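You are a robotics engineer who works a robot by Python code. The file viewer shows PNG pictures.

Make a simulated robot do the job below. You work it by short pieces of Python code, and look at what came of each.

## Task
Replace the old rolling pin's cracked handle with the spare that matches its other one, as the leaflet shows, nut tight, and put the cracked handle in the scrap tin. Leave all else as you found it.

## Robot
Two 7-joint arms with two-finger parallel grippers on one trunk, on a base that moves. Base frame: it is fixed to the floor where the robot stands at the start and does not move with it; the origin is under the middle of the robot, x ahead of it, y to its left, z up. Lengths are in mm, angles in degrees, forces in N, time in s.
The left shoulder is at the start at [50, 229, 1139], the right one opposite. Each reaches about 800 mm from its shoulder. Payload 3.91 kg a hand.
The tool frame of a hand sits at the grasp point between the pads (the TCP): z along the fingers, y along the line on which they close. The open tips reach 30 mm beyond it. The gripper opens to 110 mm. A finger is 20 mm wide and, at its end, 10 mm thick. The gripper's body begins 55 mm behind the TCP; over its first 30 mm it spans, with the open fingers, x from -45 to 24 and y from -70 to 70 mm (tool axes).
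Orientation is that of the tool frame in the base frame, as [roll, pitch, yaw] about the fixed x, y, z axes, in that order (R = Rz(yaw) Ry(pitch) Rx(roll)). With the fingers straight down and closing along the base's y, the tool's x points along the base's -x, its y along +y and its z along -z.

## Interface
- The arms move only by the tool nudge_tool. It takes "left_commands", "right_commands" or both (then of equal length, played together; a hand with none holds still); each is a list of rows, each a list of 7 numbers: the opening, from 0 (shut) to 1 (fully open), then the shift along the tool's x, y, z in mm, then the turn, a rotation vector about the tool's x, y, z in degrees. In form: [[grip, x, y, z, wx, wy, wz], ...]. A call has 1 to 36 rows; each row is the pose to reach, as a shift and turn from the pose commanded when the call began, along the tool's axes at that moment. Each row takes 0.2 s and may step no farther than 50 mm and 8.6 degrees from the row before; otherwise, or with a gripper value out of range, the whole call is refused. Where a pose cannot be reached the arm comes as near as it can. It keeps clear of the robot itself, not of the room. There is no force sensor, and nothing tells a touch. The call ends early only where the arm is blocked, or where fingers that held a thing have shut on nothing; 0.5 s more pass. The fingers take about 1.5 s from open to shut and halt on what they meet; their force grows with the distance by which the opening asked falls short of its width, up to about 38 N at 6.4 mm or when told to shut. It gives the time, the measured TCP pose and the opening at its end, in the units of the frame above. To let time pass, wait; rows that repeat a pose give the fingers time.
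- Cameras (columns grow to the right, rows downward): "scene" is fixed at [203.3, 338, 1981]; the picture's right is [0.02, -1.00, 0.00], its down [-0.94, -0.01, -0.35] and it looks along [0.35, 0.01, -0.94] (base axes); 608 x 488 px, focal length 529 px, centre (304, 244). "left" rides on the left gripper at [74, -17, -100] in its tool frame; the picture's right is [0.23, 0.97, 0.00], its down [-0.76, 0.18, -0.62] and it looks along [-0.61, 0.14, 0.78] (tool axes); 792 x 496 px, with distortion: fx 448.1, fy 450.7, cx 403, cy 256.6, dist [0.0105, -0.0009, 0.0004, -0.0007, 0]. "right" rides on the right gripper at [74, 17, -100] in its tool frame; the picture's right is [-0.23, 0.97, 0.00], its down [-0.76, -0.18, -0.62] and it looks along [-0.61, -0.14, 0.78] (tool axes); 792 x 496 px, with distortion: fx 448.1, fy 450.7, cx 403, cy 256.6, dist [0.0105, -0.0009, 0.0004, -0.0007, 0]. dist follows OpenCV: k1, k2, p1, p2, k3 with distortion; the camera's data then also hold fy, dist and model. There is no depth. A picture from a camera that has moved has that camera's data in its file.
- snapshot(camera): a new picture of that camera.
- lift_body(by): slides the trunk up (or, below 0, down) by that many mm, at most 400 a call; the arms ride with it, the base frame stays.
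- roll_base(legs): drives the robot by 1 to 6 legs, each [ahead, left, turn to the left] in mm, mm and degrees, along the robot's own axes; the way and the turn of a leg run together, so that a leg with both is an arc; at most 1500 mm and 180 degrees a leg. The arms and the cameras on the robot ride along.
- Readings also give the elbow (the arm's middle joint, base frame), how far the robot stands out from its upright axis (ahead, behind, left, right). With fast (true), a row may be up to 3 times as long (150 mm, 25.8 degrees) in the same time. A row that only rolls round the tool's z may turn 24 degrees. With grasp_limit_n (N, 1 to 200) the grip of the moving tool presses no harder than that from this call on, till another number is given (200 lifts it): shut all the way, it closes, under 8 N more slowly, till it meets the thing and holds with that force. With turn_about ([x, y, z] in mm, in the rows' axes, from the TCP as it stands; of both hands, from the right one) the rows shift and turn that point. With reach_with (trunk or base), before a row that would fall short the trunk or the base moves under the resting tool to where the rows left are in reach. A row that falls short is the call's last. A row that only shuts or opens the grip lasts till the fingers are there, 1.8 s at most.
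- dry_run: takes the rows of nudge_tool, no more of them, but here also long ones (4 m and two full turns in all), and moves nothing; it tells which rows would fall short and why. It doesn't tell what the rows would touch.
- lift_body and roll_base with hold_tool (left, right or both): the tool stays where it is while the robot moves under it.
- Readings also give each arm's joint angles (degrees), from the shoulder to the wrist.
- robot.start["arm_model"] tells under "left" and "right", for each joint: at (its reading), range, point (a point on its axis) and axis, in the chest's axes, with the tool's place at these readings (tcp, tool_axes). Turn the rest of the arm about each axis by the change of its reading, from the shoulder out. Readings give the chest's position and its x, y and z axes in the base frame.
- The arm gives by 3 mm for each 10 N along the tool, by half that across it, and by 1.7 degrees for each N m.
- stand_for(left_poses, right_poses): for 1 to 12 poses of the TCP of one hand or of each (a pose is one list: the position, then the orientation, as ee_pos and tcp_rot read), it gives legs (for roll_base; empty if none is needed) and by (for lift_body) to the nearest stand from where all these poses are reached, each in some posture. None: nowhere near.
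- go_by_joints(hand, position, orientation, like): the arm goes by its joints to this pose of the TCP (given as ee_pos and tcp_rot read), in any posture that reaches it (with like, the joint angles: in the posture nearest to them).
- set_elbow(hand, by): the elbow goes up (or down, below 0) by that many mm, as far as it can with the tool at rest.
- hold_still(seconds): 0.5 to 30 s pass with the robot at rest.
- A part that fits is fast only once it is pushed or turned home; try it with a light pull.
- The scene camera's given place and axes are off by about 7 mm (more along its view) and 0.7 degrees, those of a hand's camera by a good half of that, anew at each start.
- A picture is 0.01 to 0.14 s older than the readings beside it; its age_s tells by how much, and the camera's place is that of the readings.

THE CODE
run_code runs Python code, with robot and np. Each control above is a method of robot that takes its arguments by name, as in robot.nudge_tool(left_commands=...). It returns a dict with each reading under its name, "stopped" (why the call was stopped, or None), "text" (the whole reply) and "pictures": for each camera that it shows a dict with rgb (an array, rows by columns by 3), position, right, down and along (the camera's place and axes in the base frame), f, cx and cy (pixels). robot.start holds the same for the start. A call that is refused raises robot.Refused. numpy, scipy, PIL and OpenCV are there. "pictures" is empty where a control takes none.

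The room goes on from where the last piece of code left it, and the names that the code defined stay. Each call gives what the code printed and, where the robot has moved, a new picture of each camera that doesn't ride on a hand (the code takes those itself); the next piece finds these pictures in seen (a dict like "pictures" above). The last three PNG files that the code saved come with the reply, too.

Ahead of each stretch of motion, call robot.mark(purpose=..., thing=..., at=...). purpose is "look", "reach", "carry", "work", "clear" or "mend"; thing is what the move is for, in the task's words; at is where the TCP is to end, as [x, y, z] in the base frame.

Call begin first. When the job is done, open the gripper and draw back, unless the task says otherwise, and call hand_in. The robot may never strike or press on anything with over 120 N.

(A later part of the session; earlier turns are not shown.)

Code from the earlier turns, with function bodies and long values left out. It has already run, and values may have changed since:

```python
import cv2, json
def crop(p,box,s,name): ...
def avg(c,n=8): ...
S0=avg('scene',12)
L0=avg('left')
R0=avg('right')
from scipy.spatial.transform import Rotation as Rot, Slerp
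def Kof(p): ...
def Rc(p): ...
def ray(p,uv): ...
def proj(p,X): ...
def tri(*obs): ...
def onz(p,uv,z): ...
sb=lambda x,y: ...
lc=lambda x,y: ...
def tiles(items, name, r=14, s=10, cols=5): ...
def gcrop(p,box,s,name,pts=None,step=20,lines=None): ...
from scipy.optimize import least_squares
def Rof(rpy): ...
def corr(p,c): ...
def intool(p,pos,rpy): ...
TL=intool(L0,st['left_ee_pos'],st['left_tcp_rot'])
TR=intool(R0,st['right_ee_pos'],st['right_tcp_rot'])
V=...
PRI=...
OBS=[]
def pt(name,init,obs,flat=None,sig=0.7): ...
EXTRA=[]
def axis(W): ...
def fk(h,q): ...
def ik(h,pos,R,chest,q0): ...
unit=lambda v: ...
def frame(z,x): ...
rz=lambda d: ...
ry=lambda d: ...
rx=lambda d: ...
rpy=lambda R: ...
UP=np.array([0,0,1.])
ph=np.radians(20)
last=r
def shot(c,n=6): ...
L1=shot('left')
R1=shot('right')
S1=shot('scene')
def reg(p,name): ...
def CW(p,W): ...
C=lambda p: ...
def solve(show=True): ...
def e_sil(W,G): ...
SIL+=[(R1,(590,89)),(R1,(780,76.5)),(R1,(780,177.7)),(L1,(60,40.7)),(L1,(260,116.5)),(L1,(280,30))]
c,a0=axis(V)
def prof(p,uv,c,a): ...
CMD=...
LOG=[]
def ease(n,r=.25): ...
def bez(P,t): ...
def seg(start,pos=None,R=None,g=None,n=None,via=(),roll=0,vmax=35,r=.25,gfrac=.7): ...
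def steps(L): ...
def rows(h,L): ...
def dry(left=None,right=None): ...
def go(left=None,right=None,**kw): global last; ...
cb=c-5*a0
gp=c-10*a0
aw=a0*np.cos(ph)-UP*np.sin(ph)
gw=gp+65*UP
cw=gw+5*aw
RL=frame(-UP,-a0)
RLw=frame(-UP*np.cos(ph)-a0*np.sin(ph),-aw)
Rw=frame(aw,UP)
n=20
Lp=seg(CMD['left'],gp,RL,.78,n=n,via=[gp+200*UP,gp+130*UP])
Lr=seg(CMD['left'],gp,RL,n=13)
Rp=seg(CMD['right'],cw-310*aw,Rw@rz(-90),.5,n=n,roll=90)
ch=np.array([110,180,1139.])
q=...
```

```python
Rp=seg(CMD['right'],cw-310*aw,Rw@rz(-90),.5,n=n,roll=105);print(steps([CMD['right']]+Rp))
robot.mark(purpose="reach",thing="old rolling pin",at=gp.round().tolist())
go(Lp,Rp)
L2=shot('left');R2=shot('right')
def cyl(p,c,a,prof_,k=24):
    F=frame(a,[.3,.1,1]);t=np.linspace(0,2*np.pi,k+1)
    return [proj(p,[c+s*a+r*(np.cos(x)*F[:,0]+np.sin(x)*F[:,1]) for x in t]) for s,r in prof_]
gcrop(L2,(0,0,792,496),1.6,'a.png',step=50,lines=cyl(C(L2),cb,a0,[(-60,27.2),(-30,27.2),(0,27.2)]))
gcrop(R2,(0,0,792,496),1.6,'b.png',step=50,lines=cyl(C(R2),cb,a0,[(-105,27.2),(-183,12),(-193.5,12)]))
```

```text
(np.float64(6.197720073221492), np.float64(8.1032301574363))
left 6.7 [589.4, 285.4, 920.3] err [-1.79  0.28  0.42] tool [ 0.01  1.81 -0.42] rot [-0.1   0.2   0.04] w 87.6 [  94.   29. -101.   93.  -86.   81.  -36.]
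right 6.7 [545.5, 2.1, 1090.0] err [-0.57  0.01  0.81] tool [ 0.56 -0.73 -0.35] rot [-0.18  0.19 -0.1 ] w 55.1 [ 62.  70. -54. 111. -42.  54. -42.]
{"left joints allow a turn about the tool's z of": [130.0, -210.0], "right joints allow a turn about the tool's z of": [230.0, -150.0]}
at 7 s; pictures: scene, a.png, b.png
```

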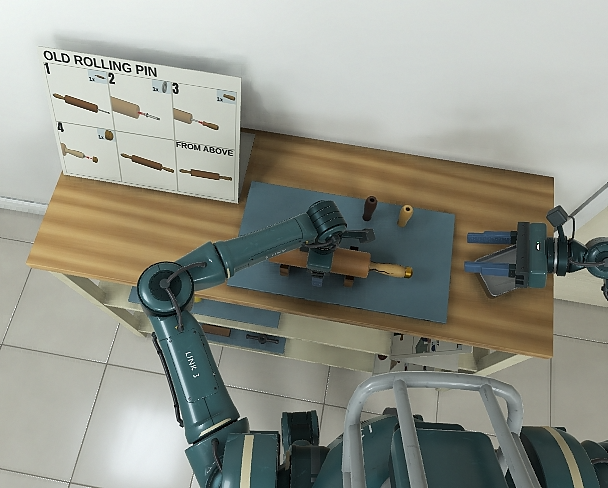

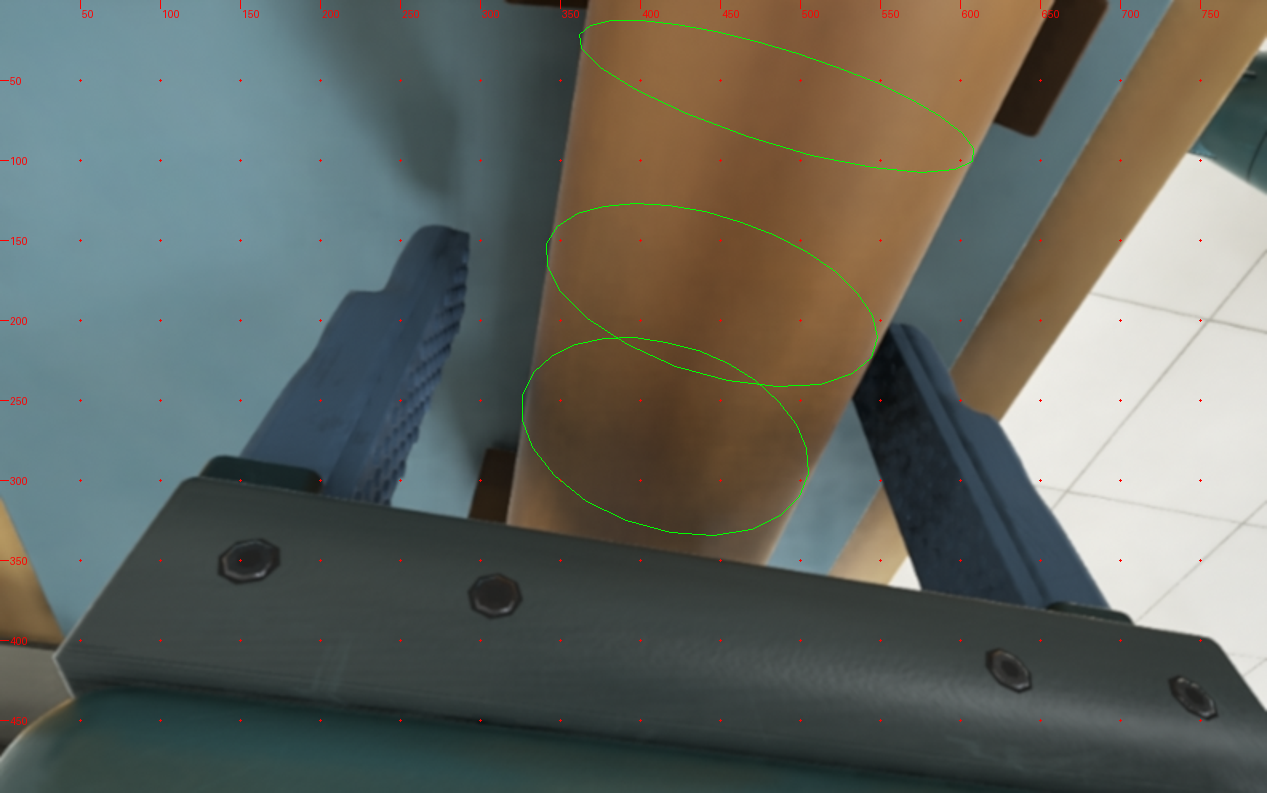

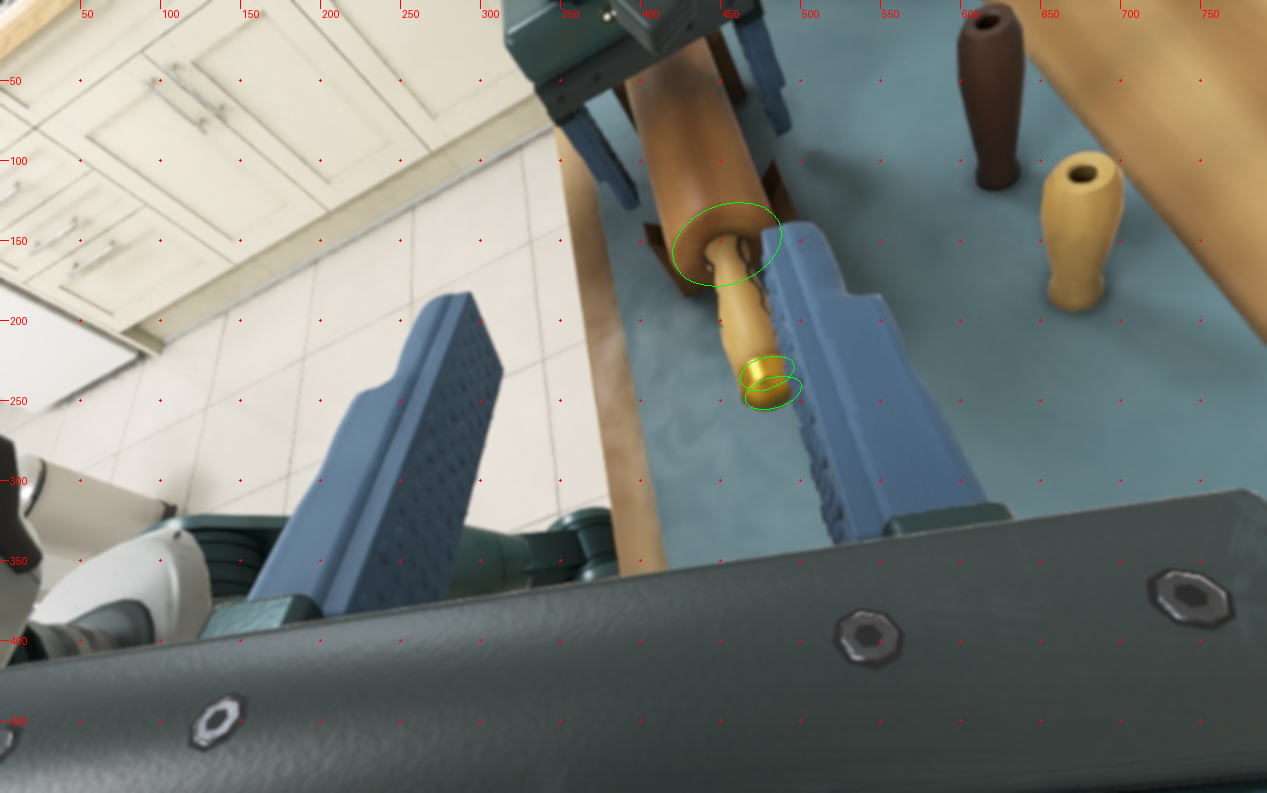

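```python
p1=gp-1.2*RL[:,1]
go([[p1,RL,.66],[p1,RL,0]])
Lg=shot('left');Rg=shot('right')
PLACE=[p1.copy(),RL.copy()]
gw1=p1+65*UP
robot.mark(purpose="carry",thing="old rolling pin",at=gw1.round().tolist())
n=9
Lp=seg(CMD['left'],gw1,RLw,n=n)
Lr=seg(CMD['left'],gw1,RLw,n=n-2)
for i in range(n):Lp[i][1]=RL if i<2 else Lr[i-2][1]
Rp=seg(CMD['right'],cw-270*aw,None,.45,n=n,roll=55);print(steps([CMD['right']]+Rp))
if 48<last['left_width']<58: go(Lp,Rp)
L3=shot('left');R3=shot('right')
gcrop(L3,(0,0,792,496),1.2,'a.png',step=50,lines=cyl(C(L3),cw,aw,[(-60,27.2),(-30,27.2),(0,27.2)]))
gcrop(R3,(0,0,792,496),1.8,'b.png',step=50,lines=cyl(C(R3),cw,aw,[(-105,27.2),(-183,12),(-193.5,12)]))
gcrop(R2,(560,0,740,210),5,'c.png',step=10,pts=proj(C(R2),[V['spt'],np.r_[V['spb'],V['zm'][0]+3],np.r_[V['darkb'],V['zm'][0]+3]]))
```

```text
left 8.0 [589.9, 285.0, 920.3] err [-2.47  0.06  0.42] tool [ 0.33  2.45 -0.42] rot [-0.2   0.2   0.04] w 53.3 [  94.   29. -101.   93.  -86.   81.  -36.]
right 8.0 [545.2, 2.4, 1090.2] err [-0.87  0.31  1.01] tool [ 0.73 -1.14 -0.19] rot [ 0.1   0.12 -0.2 ] w 55.1 [ 62.  70. -54. 111. -42.  54. -42.]
{"left joints allow a turn about the tool's z of": [130.0, -210.0]}
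(np.float64(5.4216867469879615), np.float64(7.454819277108442))
left 10.3 [592.0, 284.0, 984.9] err [-0.37 -0.94  0.02] tool [0.93 0.22 0.31] rot [ 0.15 -0.   -0.15] w 53.3 [ 93.  38. -90.  94. -73.  77. -45.]
right 10.3 [551.8, 37.5, 1075.5] err [-0.19 -1.71 -0.01] tool [-0.13  0.59 -1.61] rot [-0.27  0.14 -0.  ] w 49.0 [ 70.  67. -66. 112. -43.  46.  14.]
{"left joints allow a turn about the tool's z of": [130.0, -240.0], "right joints allow a turn about the tool's z of": [200.0, -200.0]}
at 10 s; pictures: scene, a.png, b.png, c.png
```

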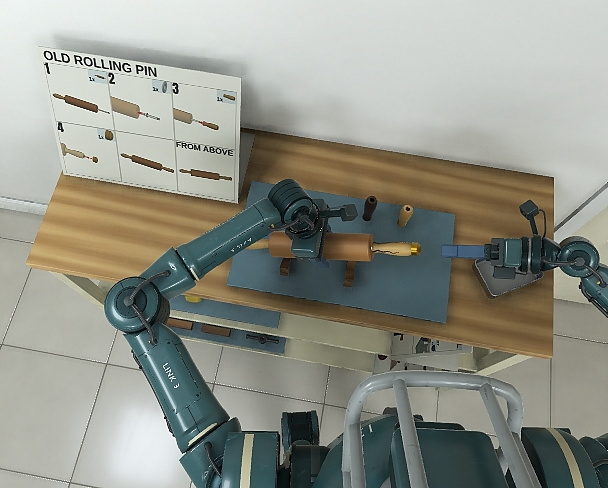

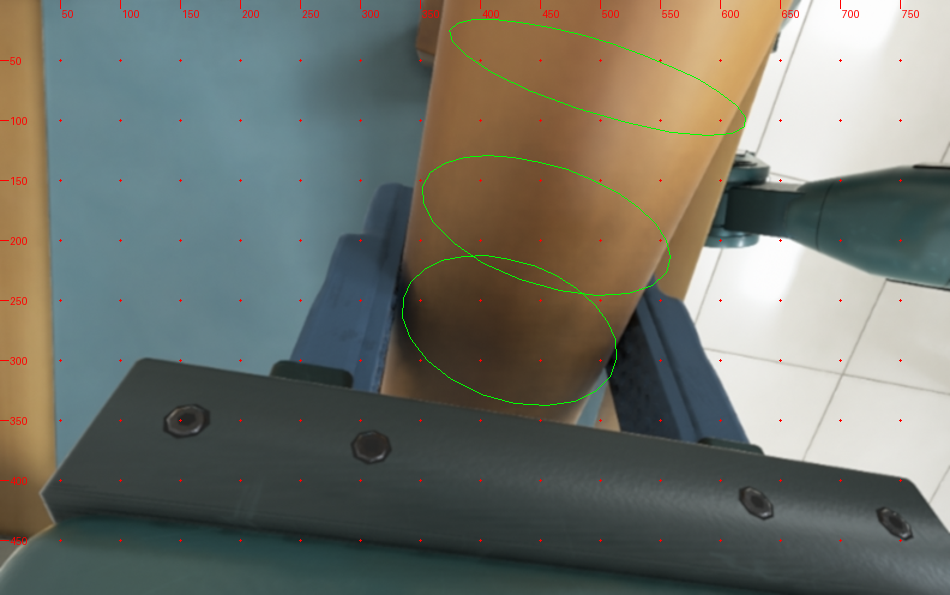

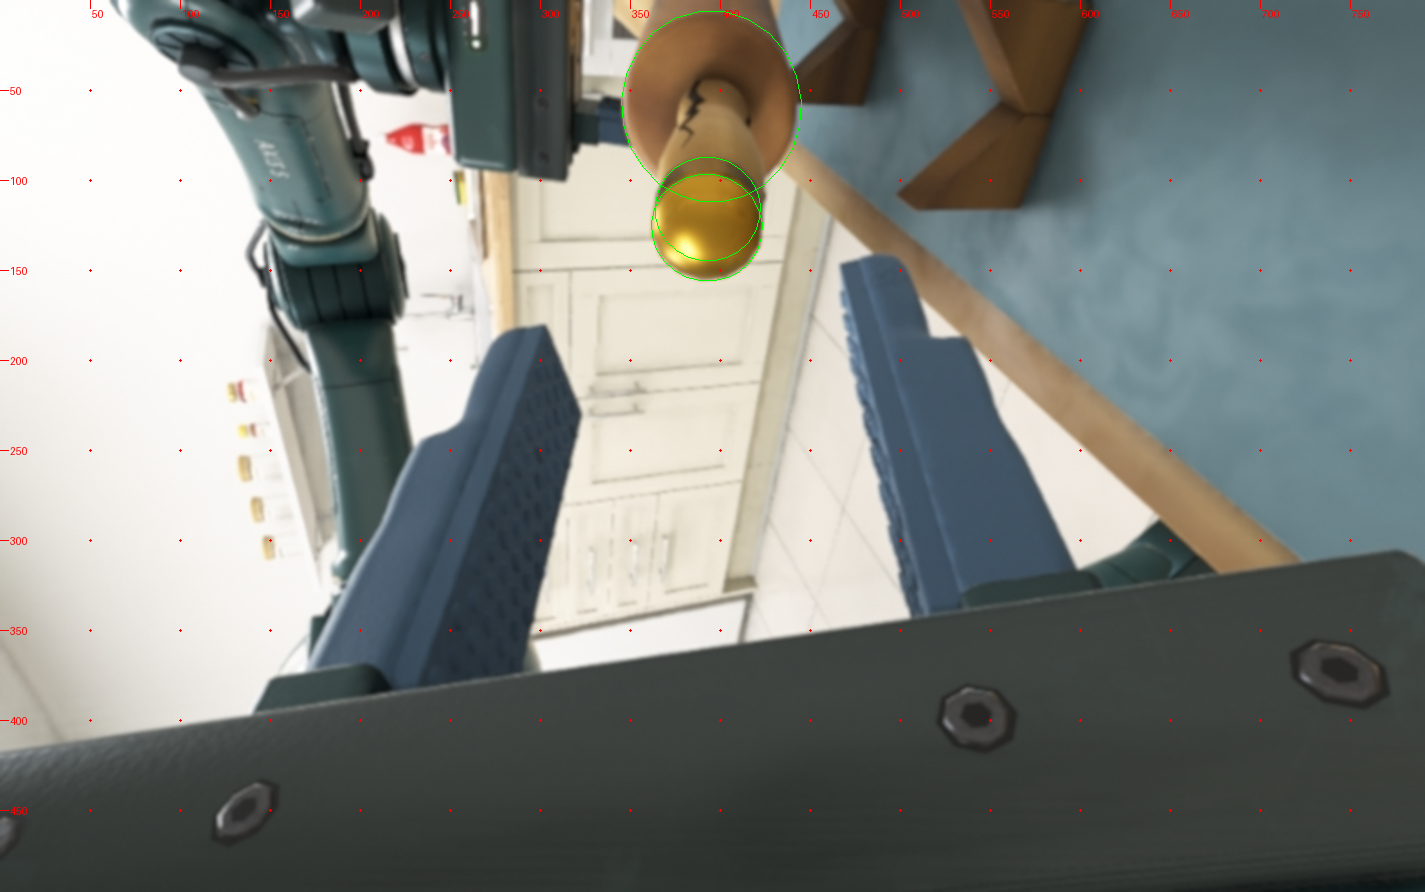

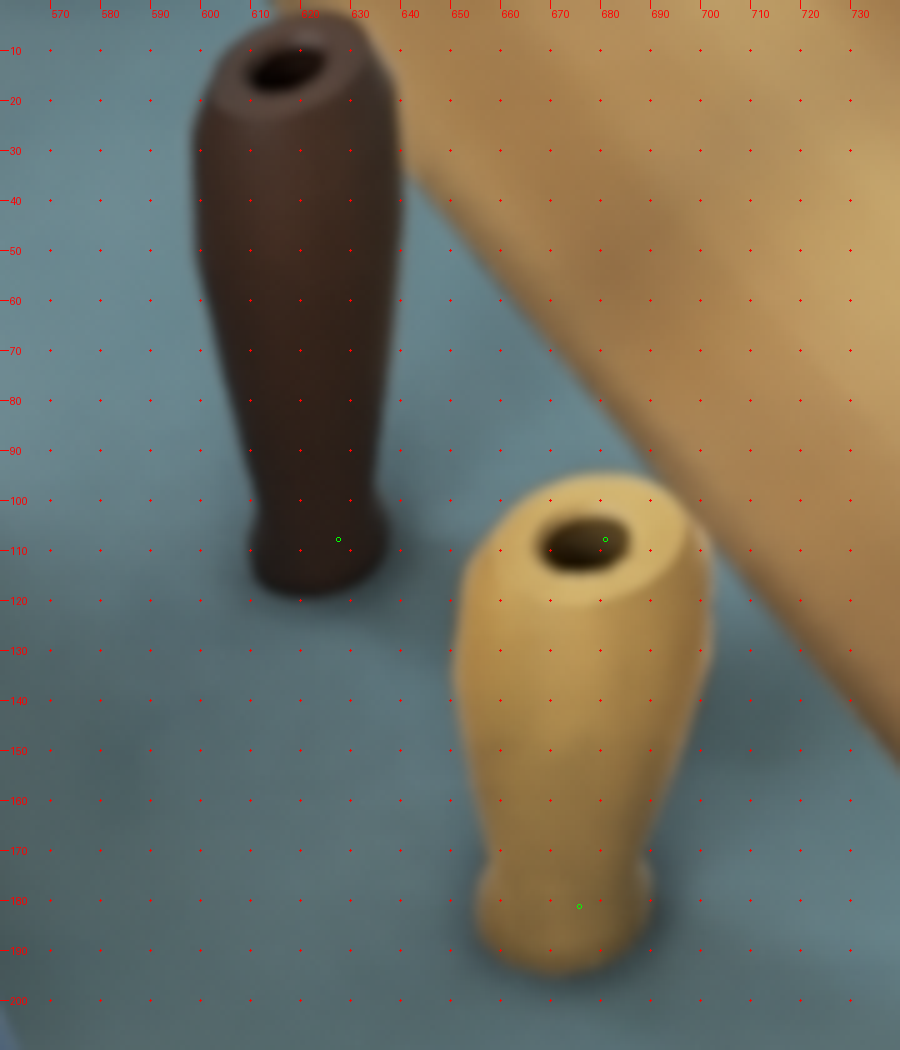

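```python
reg(R2,'R2');reg(L2,'L2')
pt('spt',0,[(R2,(676.3,108.2))],None,.5);pt('spb',0,[(R2,(672.8,181.3))],3,1.2);pt('darkb',0,[(R2,(623.8,108.5))],3,1.3)
pt('dkt',[711,179,943],[(R2,(617,13.3)),(S0,(372,200))],None,.7)
EXTRA.append(lambda W,G:(W['dkt'][:2]-W['darkb'])/.1)
solve()
robot.mark(purpose="reach",thing="nut",at=(cw-216*aw).round().tolist())
Rp=seg(CMD['right'],cw-216*aw,None,.36,roll=140);print(len(Rp));dry(None,Rp)
go(None,Rp)
R4=shot('right')
NUT=[(-105,27.2),(-183,12),(-193.5,12)]
gcrop(R4,(250,40,550,280),4.2,'b.png',lines=cyl(C(R4),cw,aw,NUT))
gcrop(R3,(300,0,500,170),5,'a.png',lines=cyl(C(R3),cw,aw,NUT))
```

```text
scene [ 4.61 -2.12  9.03  0.75  0.85 -0.34] +- [4.04 4.16 2.98 0.21 0.2  0.13]
left [-5.85 -1.3  -5.24  0.06 -0.25 -0.05] +- [0.4  0.7  1.05 0.15 0.13 0.08]
right [ 3.45 -0.53  8.44  0.16  0.34 -0.39] +- [0.34 0.69 0.96 0.14 0.13 0.09]
zm [867.96] +- [1.14]
tip [ 9.65 29.4  55.44] +- [0.2  0.79 0.38]
scr [ 23.05 -63.98  25.09  45.73] +- [0.64 0.91 0.37 0.63]
matNL [542.8  488.55] +- [0.95 1.31]
matFR [723.05 -24.06] +- [1.16 0.96]
matNR [467.03  16.35] +- [0.87 0.81]
darkb [709.71 179.87] +- [0.88 0.8 ]
nut [561.4  104.55 921.12] +- [0.97 0.74 1.8 ]
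tin1 [600.57 -52.13 888.35] +- [3.36 1.34 4.16]
tin2 [523.99 -83.36 890.64] +- [1.43 1.31 2.59]
tin3 [ 570.84 -195.5   888.86] +- [1.9  2.12 2.83]
tin4 [ 646.72 -163.53  889.8 ] +- [4.19 2.32 4.65]
barL [608.26 392.28 918.28] +- [6.3  3.6  9.78]
pin [591.71 295.   921.11   9.05  27.16] +- [0.95 0.01 1.8  0.12 0.17]
matFL [797.6  448.01] +- [1.44 1.17]
spt [696.96 100.95 944.01] +- [0.84 0.65 0.99]
spb [696.96 100.95] +- [0.85 0.65]
cap [620.1  473.57 921.1 ] +- [1.1  1.01 1.81]
chb [542.29 218.04] +- [0.75 0.77]
cht [545.72 234.98 917.87] +- [0.94 0.8  1.87]
dkt [709.71 179.87 958.55] +- [0.88 0.8  1.12]
cost 22.46315422857728 []
8
every row is in reach
Traceback (most recent call last):
  File "code15", line 9, in <module>
    go(None,Rp)
    ~~^^^^^^^^^
  File "code12", line 33, in go
    r=robot.nudge_tool(**{h+'_commands':rows(h,L) for h,L in(('left',left),('right',right)) if L},**kw);last=r
Refused: row 2 steps farther than a row can; nothing moved
at 10 s; pictures: scene
```

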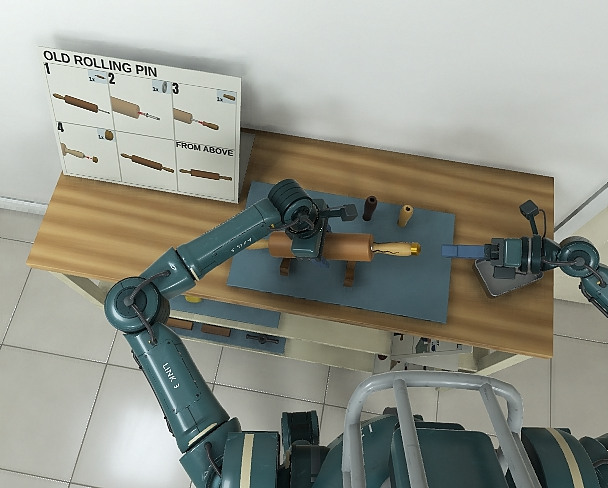

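```python
Rp=seg(CMD['right'],cw-216*aw,None,.36,roll=140,n=19,r=.12);print(steps([CMD['right']]+Rp))
go(None,Rp)
R4=shot('right')
NUT=[(-105,27.2),(-183,12),(-193.5,12)]
gcrop(R4,(250,40,550,280),4.2,'b.png',lines=cyl(C(R4),cw,aw,NUT))
gcrop(R3,(300,0,500,170),5,'a.png',lines=cyl(C(R3),cw,aw,NUT))
```

```text
(np.float64(3.1116053376466506), np.float64(8.067124949454119))
left 15.3 [591.6, 283.6, 985.3] err [-0.77 -1.34  0.42] tool [1.5  0.55 0.1 ] rot [ 0.12 -0.   -0.05] w 53.3 [ 94.  38. -91.  94. -73.  77. -45.]
right 15.3 [560.8, 89.0, 1058.1] err [ 0.83 -0.32  1.06] tool [-1.24 -0.29 -0.54] rot [-0.13  0.14 -0.02] w 40.0 [ 94.  60. -98. 112. -30.  32. 144.]
{"right joints allow a turn about the tool's z of": [80.0, -340.0]}
at 15 s; pictures: scene, b.png, a.png
```

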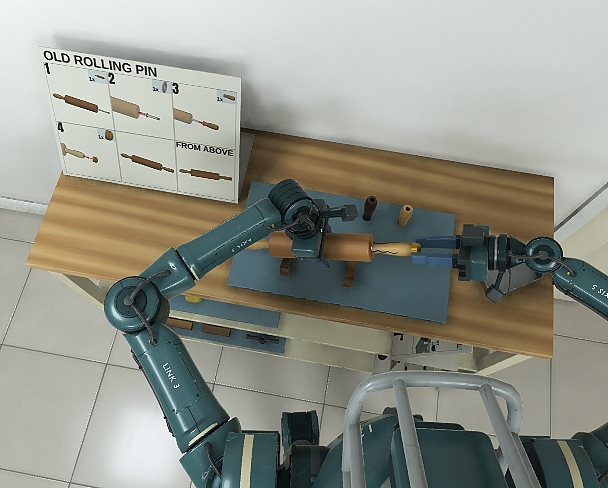

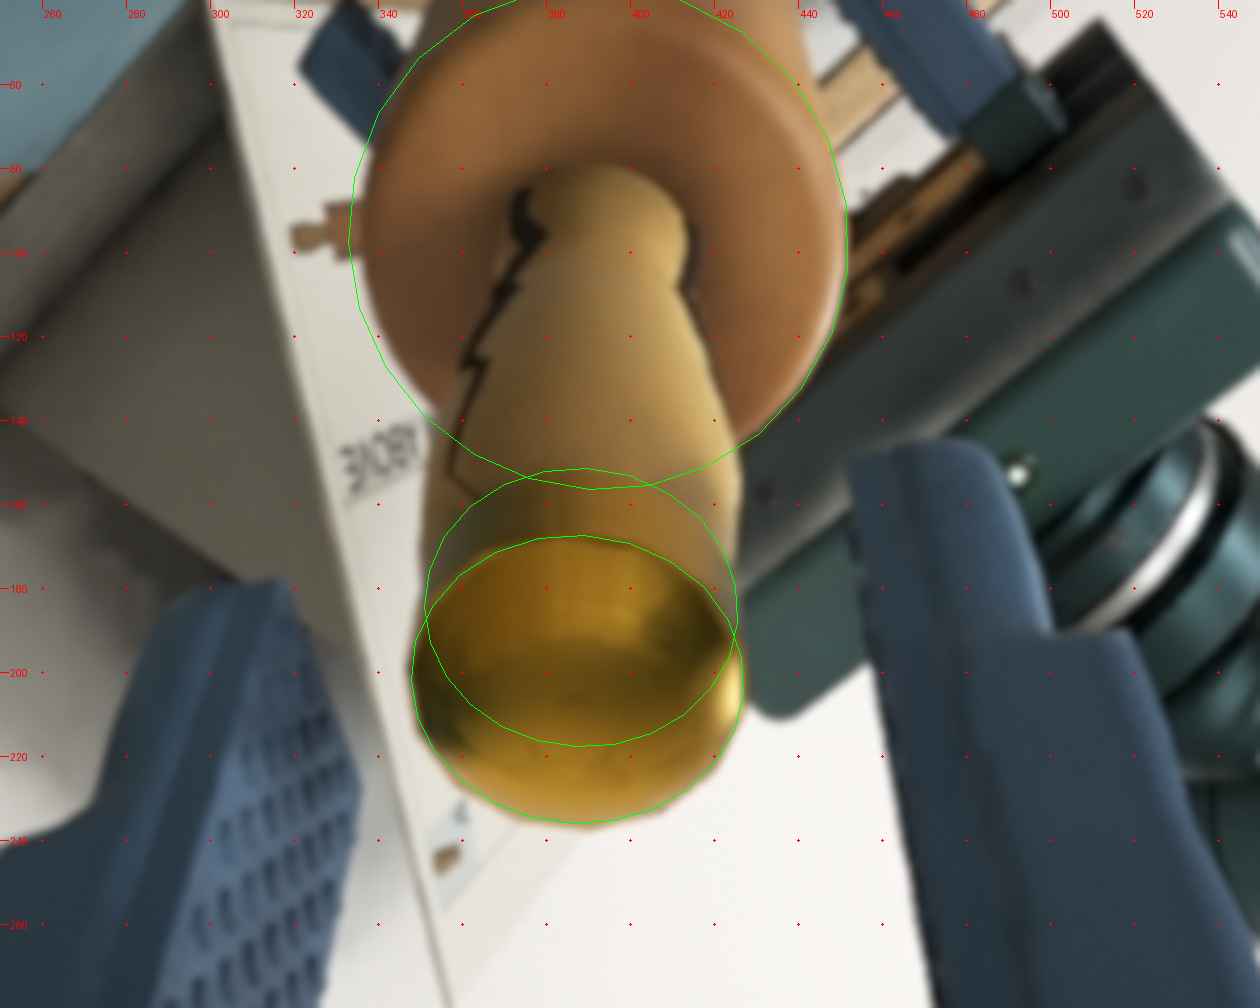

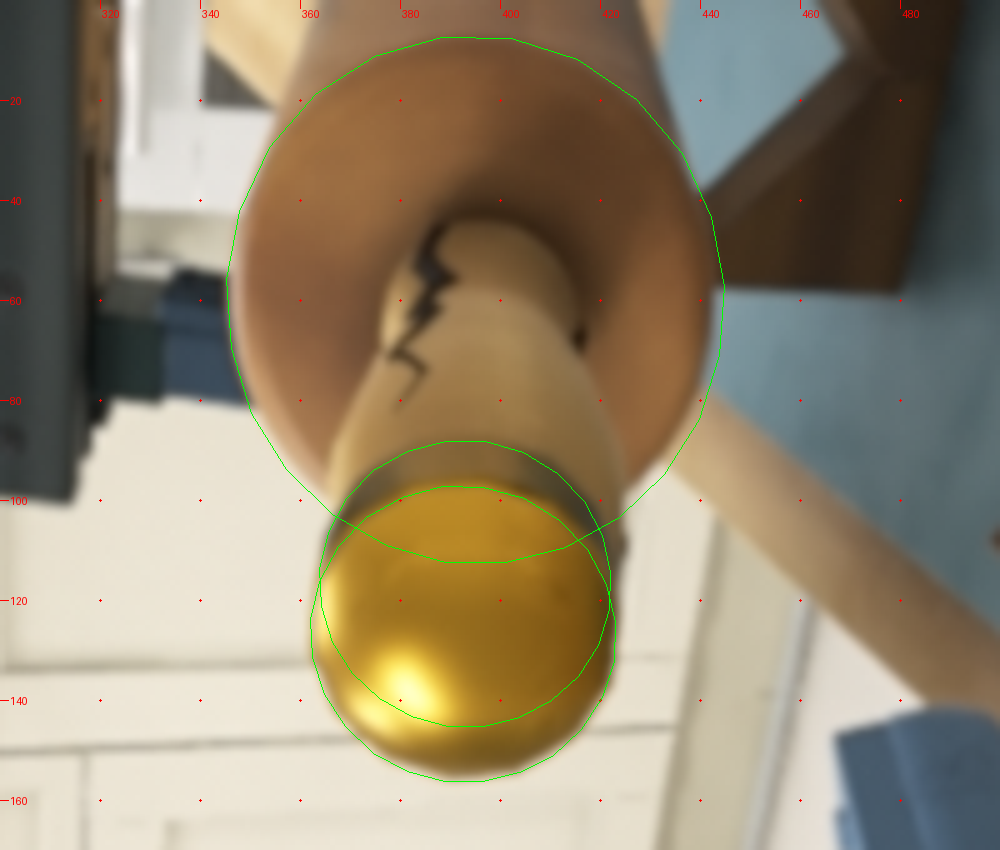

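```python
T=C(TR)
print(intool(R4,CMD['right'][0],rpy(CMD['right'][1]))['position'])
p,R,_=CMD['right'];p2=p+R@[.7,.2,2.0]
go(None,[[p2,R,.3],[p2,R,0]])
R5=shot('right');L5=shot('left')
Z=np.array([0,0,1.])
def tl(pic,z,name,box=(250,40,550,280),s=4.2,off=(0,0),pr=None):
    gcrop(pic,box,s,name,lines=cyl(T,np.array([off[0],off[1],z]),Z,pr or [(78,27.2),(0,12),(-10.5,12)],k=40))
tl(R5,31,'a.png')
```

```text
[  74.18   17.79 -101.07]
left 16.0 [591.8, 283.6, 984.4] err [-0.57 -1.34 -0.48] tool [1.16 0.36 0.93] rot [0.18 0.   0.32] w 53.3 [ 94.  38. -91.  94. -73.  77. -46.]
right 16.0 [560.3, 90.8, 1055.9] err [ 0.57 -0.29  0.02] tool [-0.26 -0.56 -0.19] rot [-0.03  0.2   0.06] w 23.7 [ 94.  60. -98. 112. -30.  32. 144.]
{"right joints allow a turn about the tool's z of": [80.0, -340.0]}
at 16 s; pictures: scene, a.png
```

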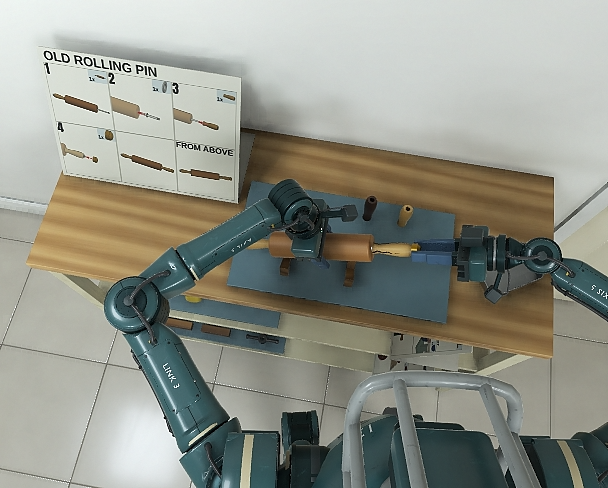

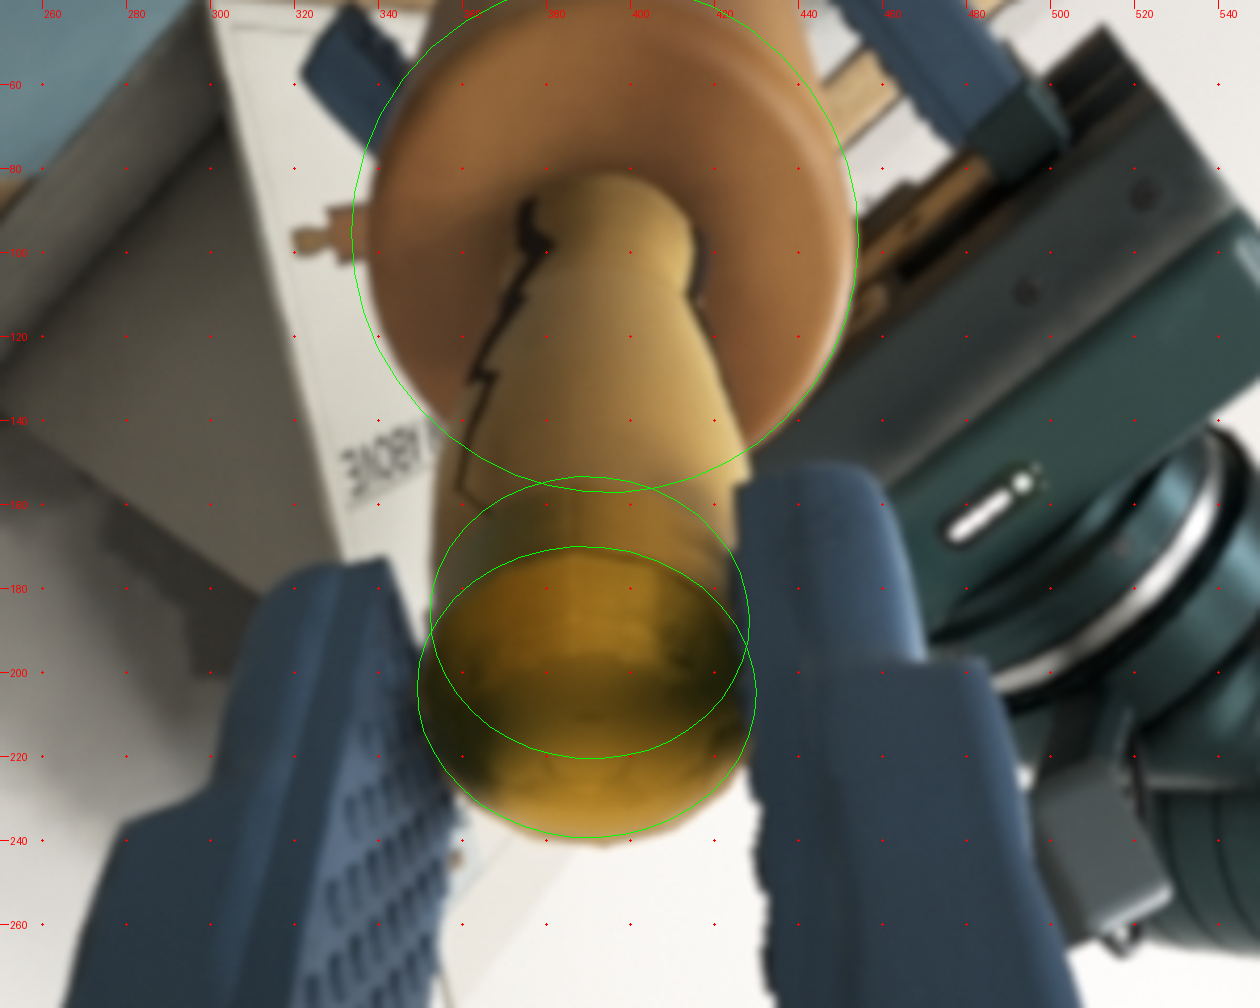

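```python
def turn(deg,dz=0,g=None,**k):
    p,R,_=CMD['right'];L=seg(CMD['right'],p+R[:,2]*dz,None,g,roll=deg,**k)
    return go(None,L)
NUT0=[CMD['right'][0].copy(),CMD['right'][1].copy()]
robot.mark(purpose="work",thing="nut",at=(CMD['right'][0]-1.5*aw).round().tolist())
turn(-305,-1.5)
R6=shot('right');L6=shot('left')
tl(R6,31,'a.png')
gcrop(L6,(0,0,792,496),1.2,'b.png',step=50,lines=cyl(C(L3),cw,aw,[(-60,27.2),(-30,27.2),(0,27.2)]))
```

```text
left 19.7 [592.0, 283.2, 984.9] err [-0.37 -1.74  0.02] tool [1.67 0.09 0.58] rot [0.19 0.   0.04] w 53.3 [ 94.  38. -91.  94. -73.  76. -45.]
right 19.7 [560.3, 89.0, 1055.7] err [ 0.8 -0.7 -0.7] tool [-0.82 -0.92 -0.29] rot [-0.08  0.17  0.04] w 23.4 [  50.   51.  -42.  112.  -67.   53. -135.]
{"right joints allow a turn about the tool's z of": [360.0, -40.0]}
at 20 s; pictures: scene, a.png, b.png
```

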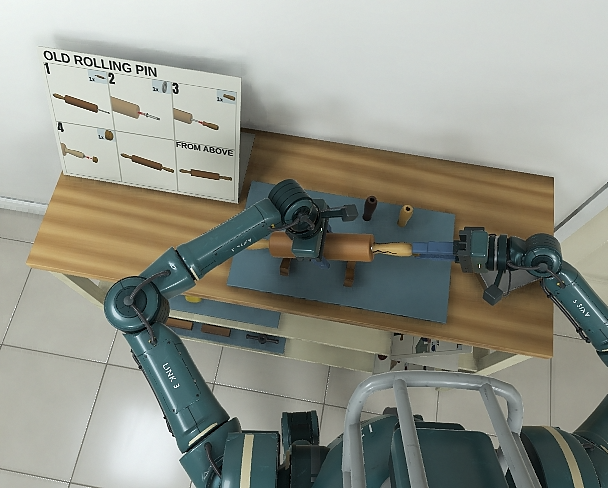

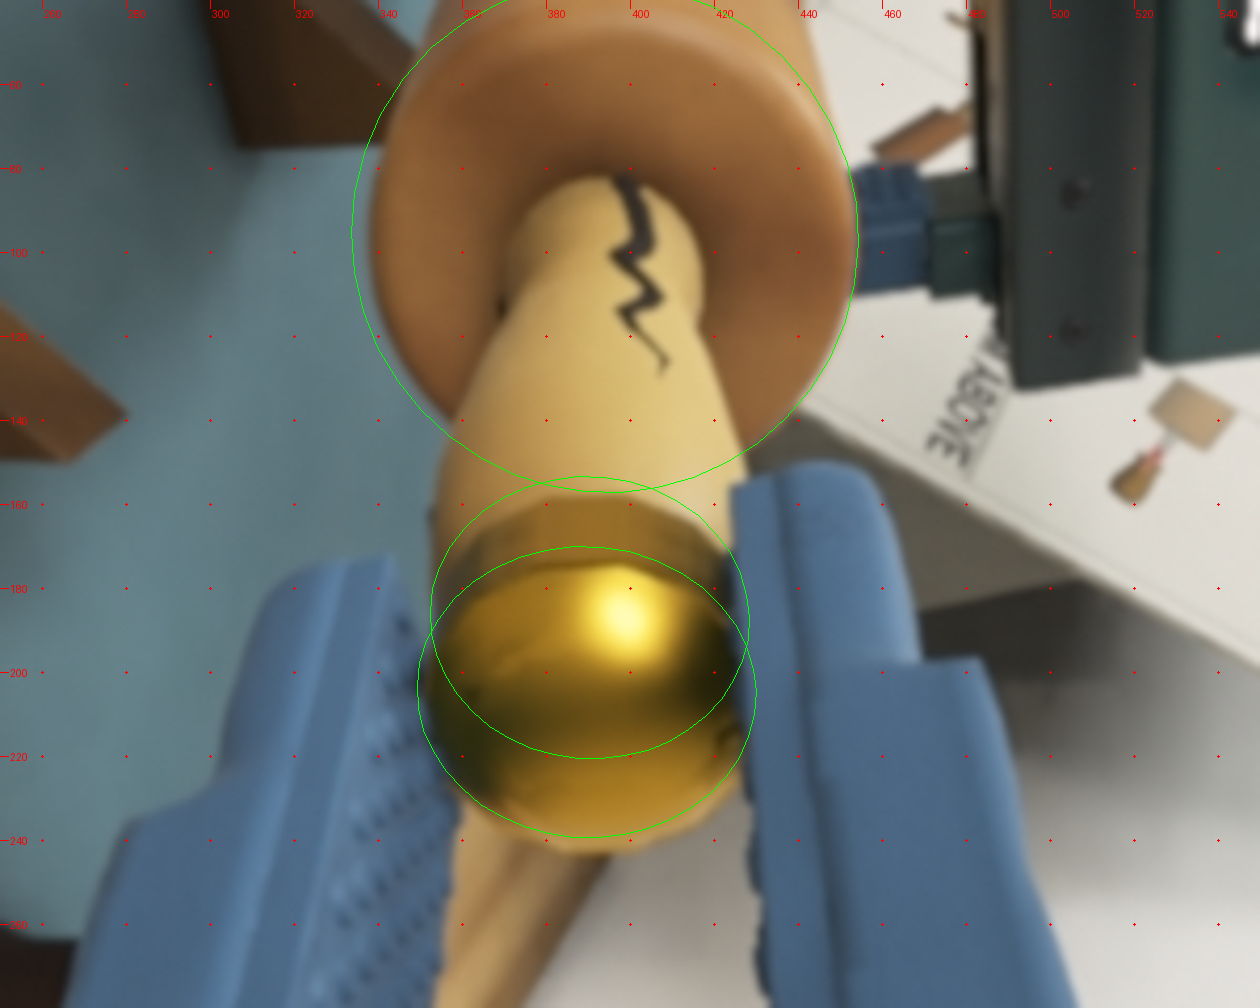

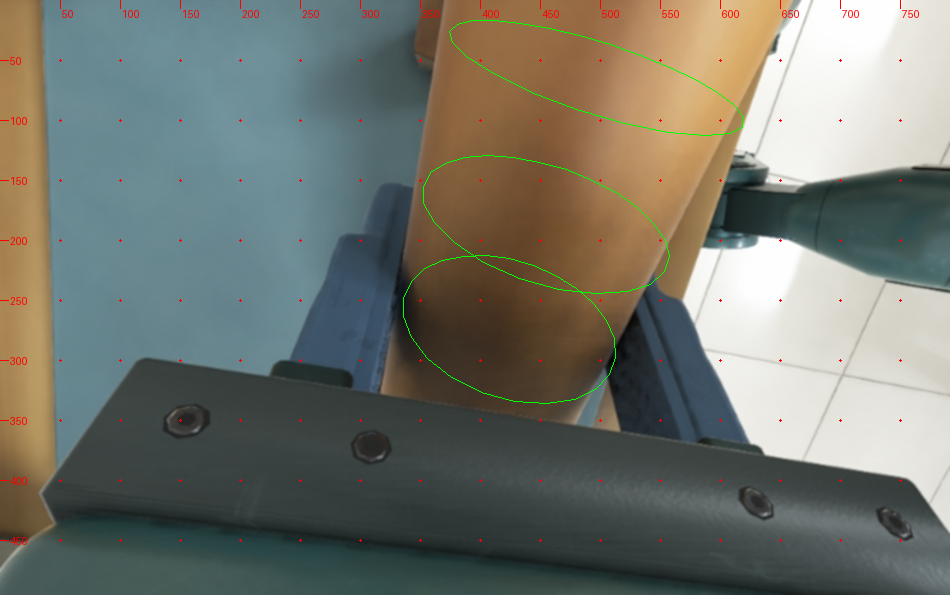

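```python
def shift(a,b,box):
    f=lambda p:cv2.cvtColor(p['rgb'],cv2.COLOR_RGB2GRAY).astype(np.float32)
    A,B=f(a),f(b);t=A[box[1]:box[3],box[0]:box[2]];m=14
    x0,y0=max(0,box[0]-m),max(0,box[1]-m)
    r=cv2.matchTemplate(B[y0:box[3]+m,x0:box[2]+m],t,cv2.TM_CCOEFF_NORMED);_,s,_,l=cv2.minMaxLoc(r)
    W=np.array([[1,0,l[0]+x0],[0,1,l[1]+y0]],np.float32)
    try:s,W=cv2.findTransformECC(t,B,W,cv2.MOTION_TRANSLATION,(3,60,1e-5),None,1)
    except Exception:pass
    return round(float(W[0,2]-box[0]),2),round(float(W[1,2]-box[1]),2),round(s,3)
BX={'barrel':(345,40,445,135),'nut':(362,165,420,235),'lhand':(490,60,540,140)}
def cmp(a,b):print({k:shift(a,b,v) for k,v in BX.items()})
turn(0,-2,n=2)
R7=shot('right');cmp(R6,R7);tl(R7,31,'a.png')
```

```text
left 20.3 [591.7, 282.8, 985.0] err [-0.67 -2.14  0.12] tool [2.12 0.33 0.64] rot [ 0.12 -0.   -0.05] w 53.3 [ 94.  38. -91.  94. -73.  77. -45.]
right 20.3 [560.1, 88.6, 1055.8] err [ 0.89  0.76 -1.28] tool [-0.68 -0.96  1.27] rot [-0.19  0.26  0.01] w 23.4 [  50.   51.  -42.  112.  -67.   53. -135.]
{"right joints allow a turn about the tool's z of": [360.0, -40.0]}
{'barrel': (0.0, 0.04, 1.0), 'nut': (-0.02, -0.02, 1.0), 'lhand': (0.1, 0.01, 1.0)}
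at 20 s; pictures: scene, a.png
```

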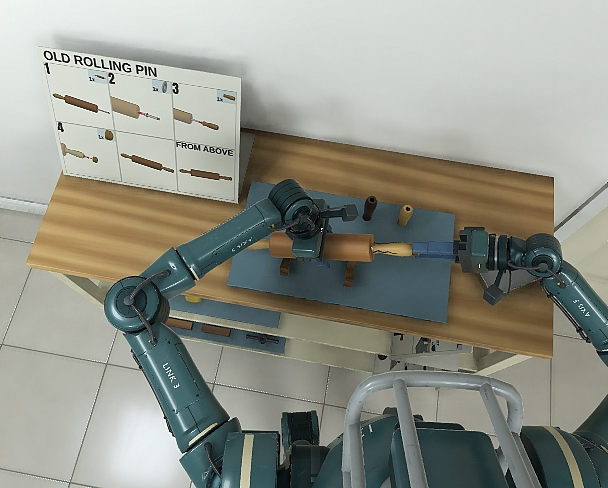

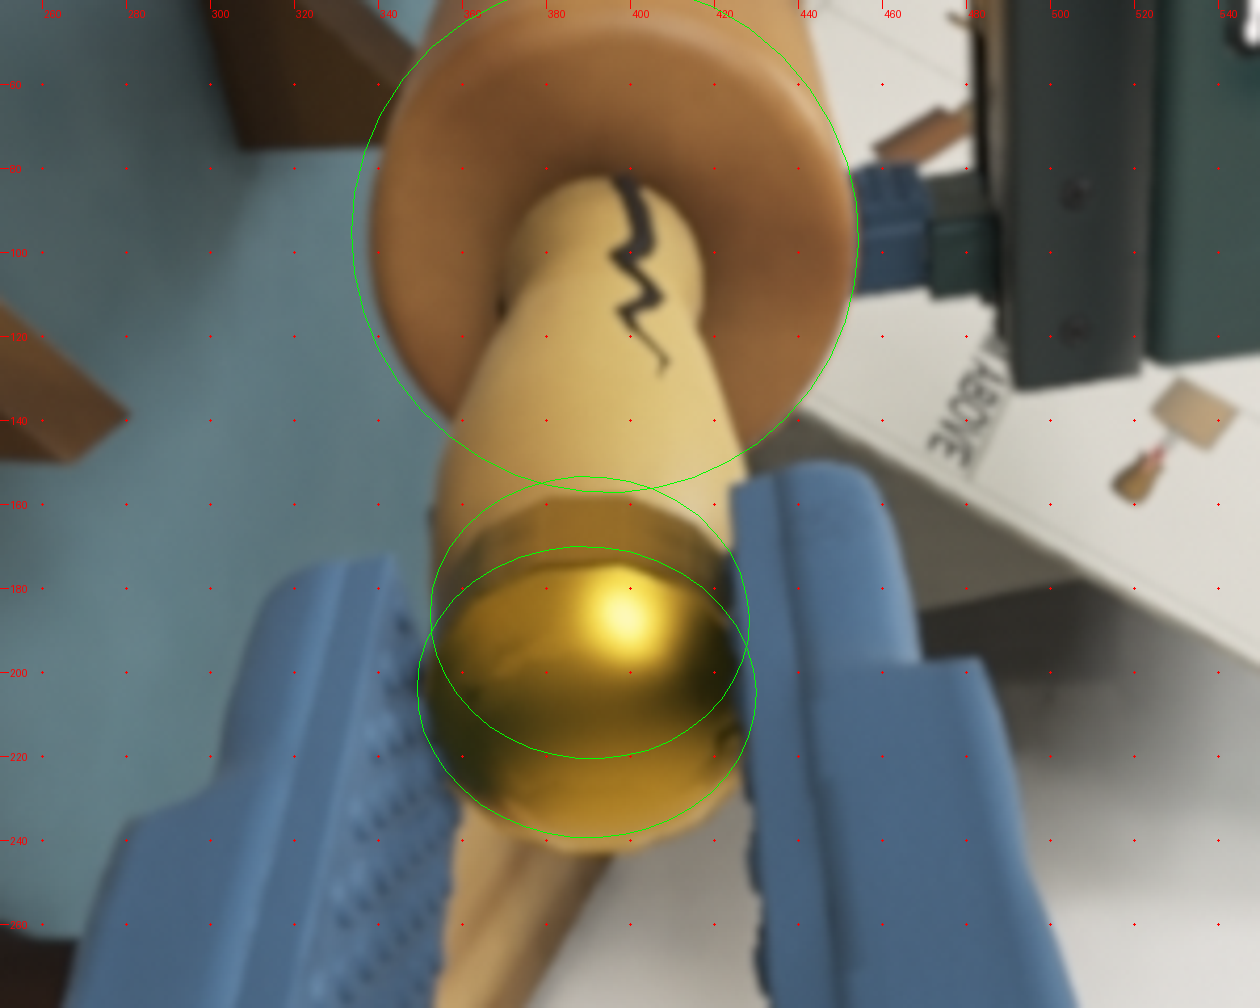

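```python
p,R,_=CMD['right'];p2=p+2*R[:,2]
L=[[p2,R,0],[p2,R,.32]];L+=seg(L[-1],None,None,.32,roll=305)
go(None,L)
R8=shot('right');BX['lhand']=(470,70,540,125);cmp(R5,R8);cmp(R4,R8);cmp(R4,R5);tl(R8,31,'a.png')
```

```text
left 24.8 [592.1, 283.7, 984.7] err [-0.27 -1.24 -0.18] tool [1.13 0.07 0.6 ] rot [0.09 0.   0.04] w 53.3 [ 94.  38. -91.  94. -73.  76. -45.]
right 24.8 [560.1, 89.3, 1056.1] err [ 0.6 -0.4 -0.3] tool [ 0.   -0.75 -0.18] rot [-0.25  0.15  0.1 ] w 35.2 [ 91.  60. -95. 112. -33.  33. 146.]
{"right joints allow a turn about the tool's z of": [80.0, -340.0]}
{'barrel': (-4.29, -1.5, 0.984), 'nut': (-6.23, -1.57, 0.949), 'lhand': (-3.06, -0.93, 0.996)}
{'barrel': (-2.55, 0.64, 0.996), 'nut': (-2.9, 2.92, 0.989), 'lhand': (-1.89, 0.74, 0.998)}
{'barrel': (1.78, 2.06, 0.992), 'nut': (2.95, 4.52, 0.948), 'lhand': (1.15, 1.68, 0.996)}
at 25 s; pictures: scene, a.png
```

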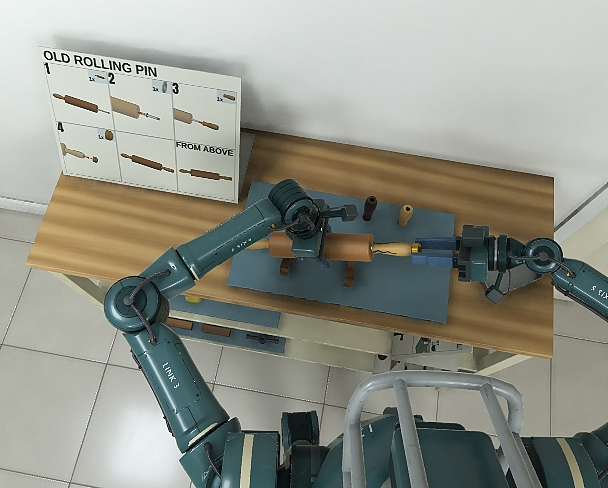

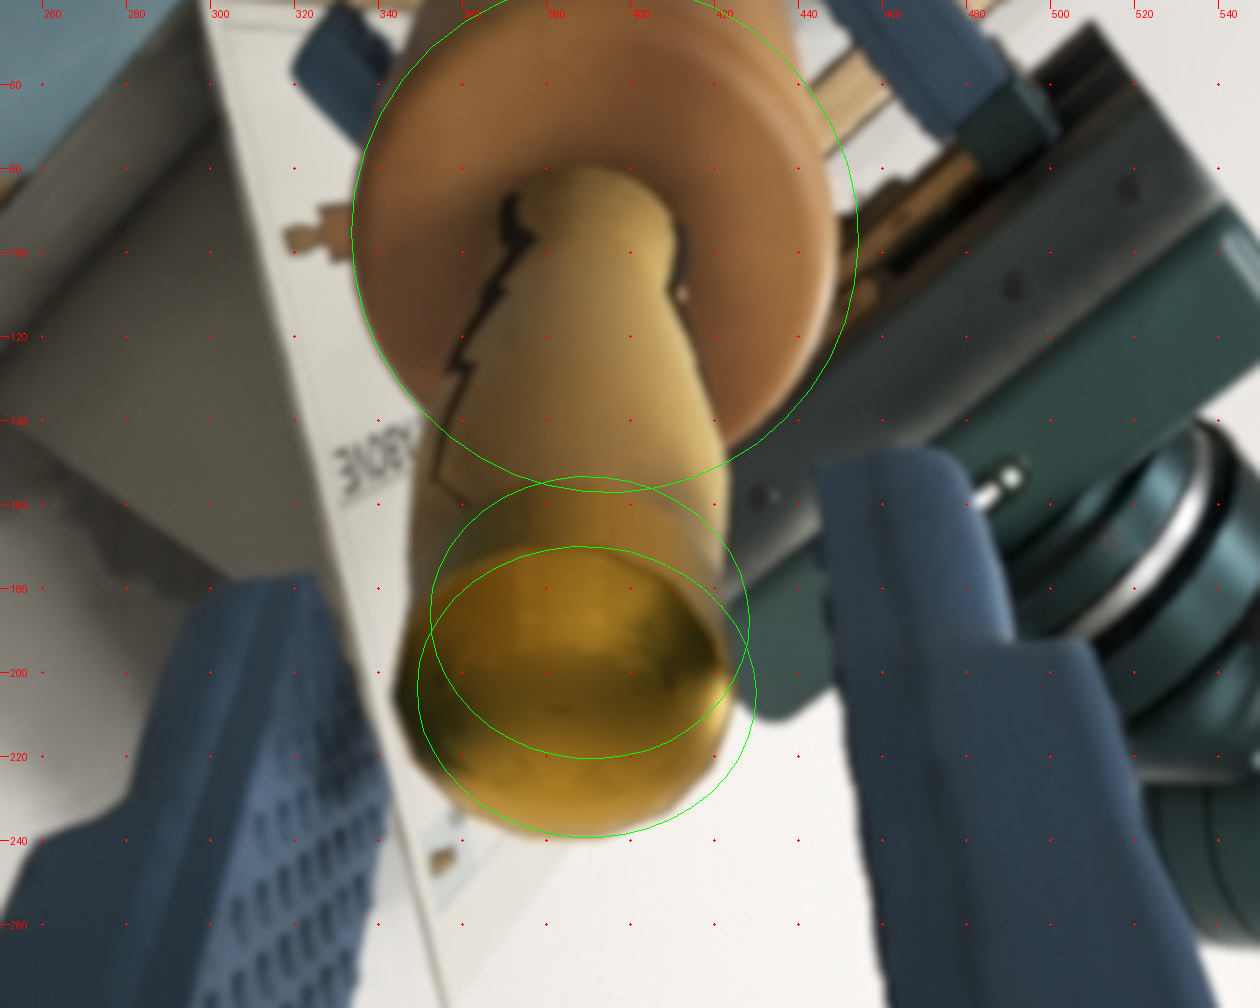

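```python
def stroke_out(off=(0,0,0)):
    global Ra,Rb
    p,R,g=CMD['right'];p2=p+R@np.array(off,float)
    L=[[p2,R,g],[p2,R,0]];L+=seg(L[-1],p2-1.06*R[:,2],None,0,roll=-305)
    go(None,L);Ra=shot('right')
    turn(0,-2,n=2);Rb=shot('right');BX['lhand']=(490,60,540,140);cmp(Ra,Rb);tl(Rb,31,'a.png')
stroke_out((0,-1.5,.4))
```

```text
left 29.0 [592.7, 283.8, 984.7] err [ 0.33 -1.14 -0.18] tool [ 0.94 -0.5   0.53] rot [ 0.12  0.1  -0.05] w 53.3 [ 94.  38. -91.  94. -73.  77. -45.]
right 29.0 [560.8, 88.4, 1056.5] err [ 0.15 -0.23  0.58] tool [-0.23  0.46 -0.39] rot [-0.07 -0.02  0.11] w 23.6 [  50.   50.  -42.  112.  -68.   53. -135.]
{"right joints allow a turn about the tool's z of": [360.0, -40.0]}
left 29.9 [591.8, 283.6, 984.3] err [-0.57 -1.34 -0.58] tool [1.13 0.36 1.02] rot [0.09 0.   0.04] w 53.3 [ 94.  38. -91.  94. -73.  77. -45.]
right 29.9 [560.2, 86.9, 1056.6] err [-0.15  0.13 -0.  ] tool [0.17 0.05 0.1 ] rot [-0.16 -0.08  0.24] w 23.6 [  49.   51.  -41.  112.  -68.   53. -135.]
{"right joints allow a turn about the tool's z of": [360.0, -40.0]}
{'barrel': (-0.05, 0.13, 1.0), 'nut': (0.01, 0.0, 1.0), 'lhand': (-0.03, 0.11, 0.999)}
at 30 s; pictures: scene, a.png
```

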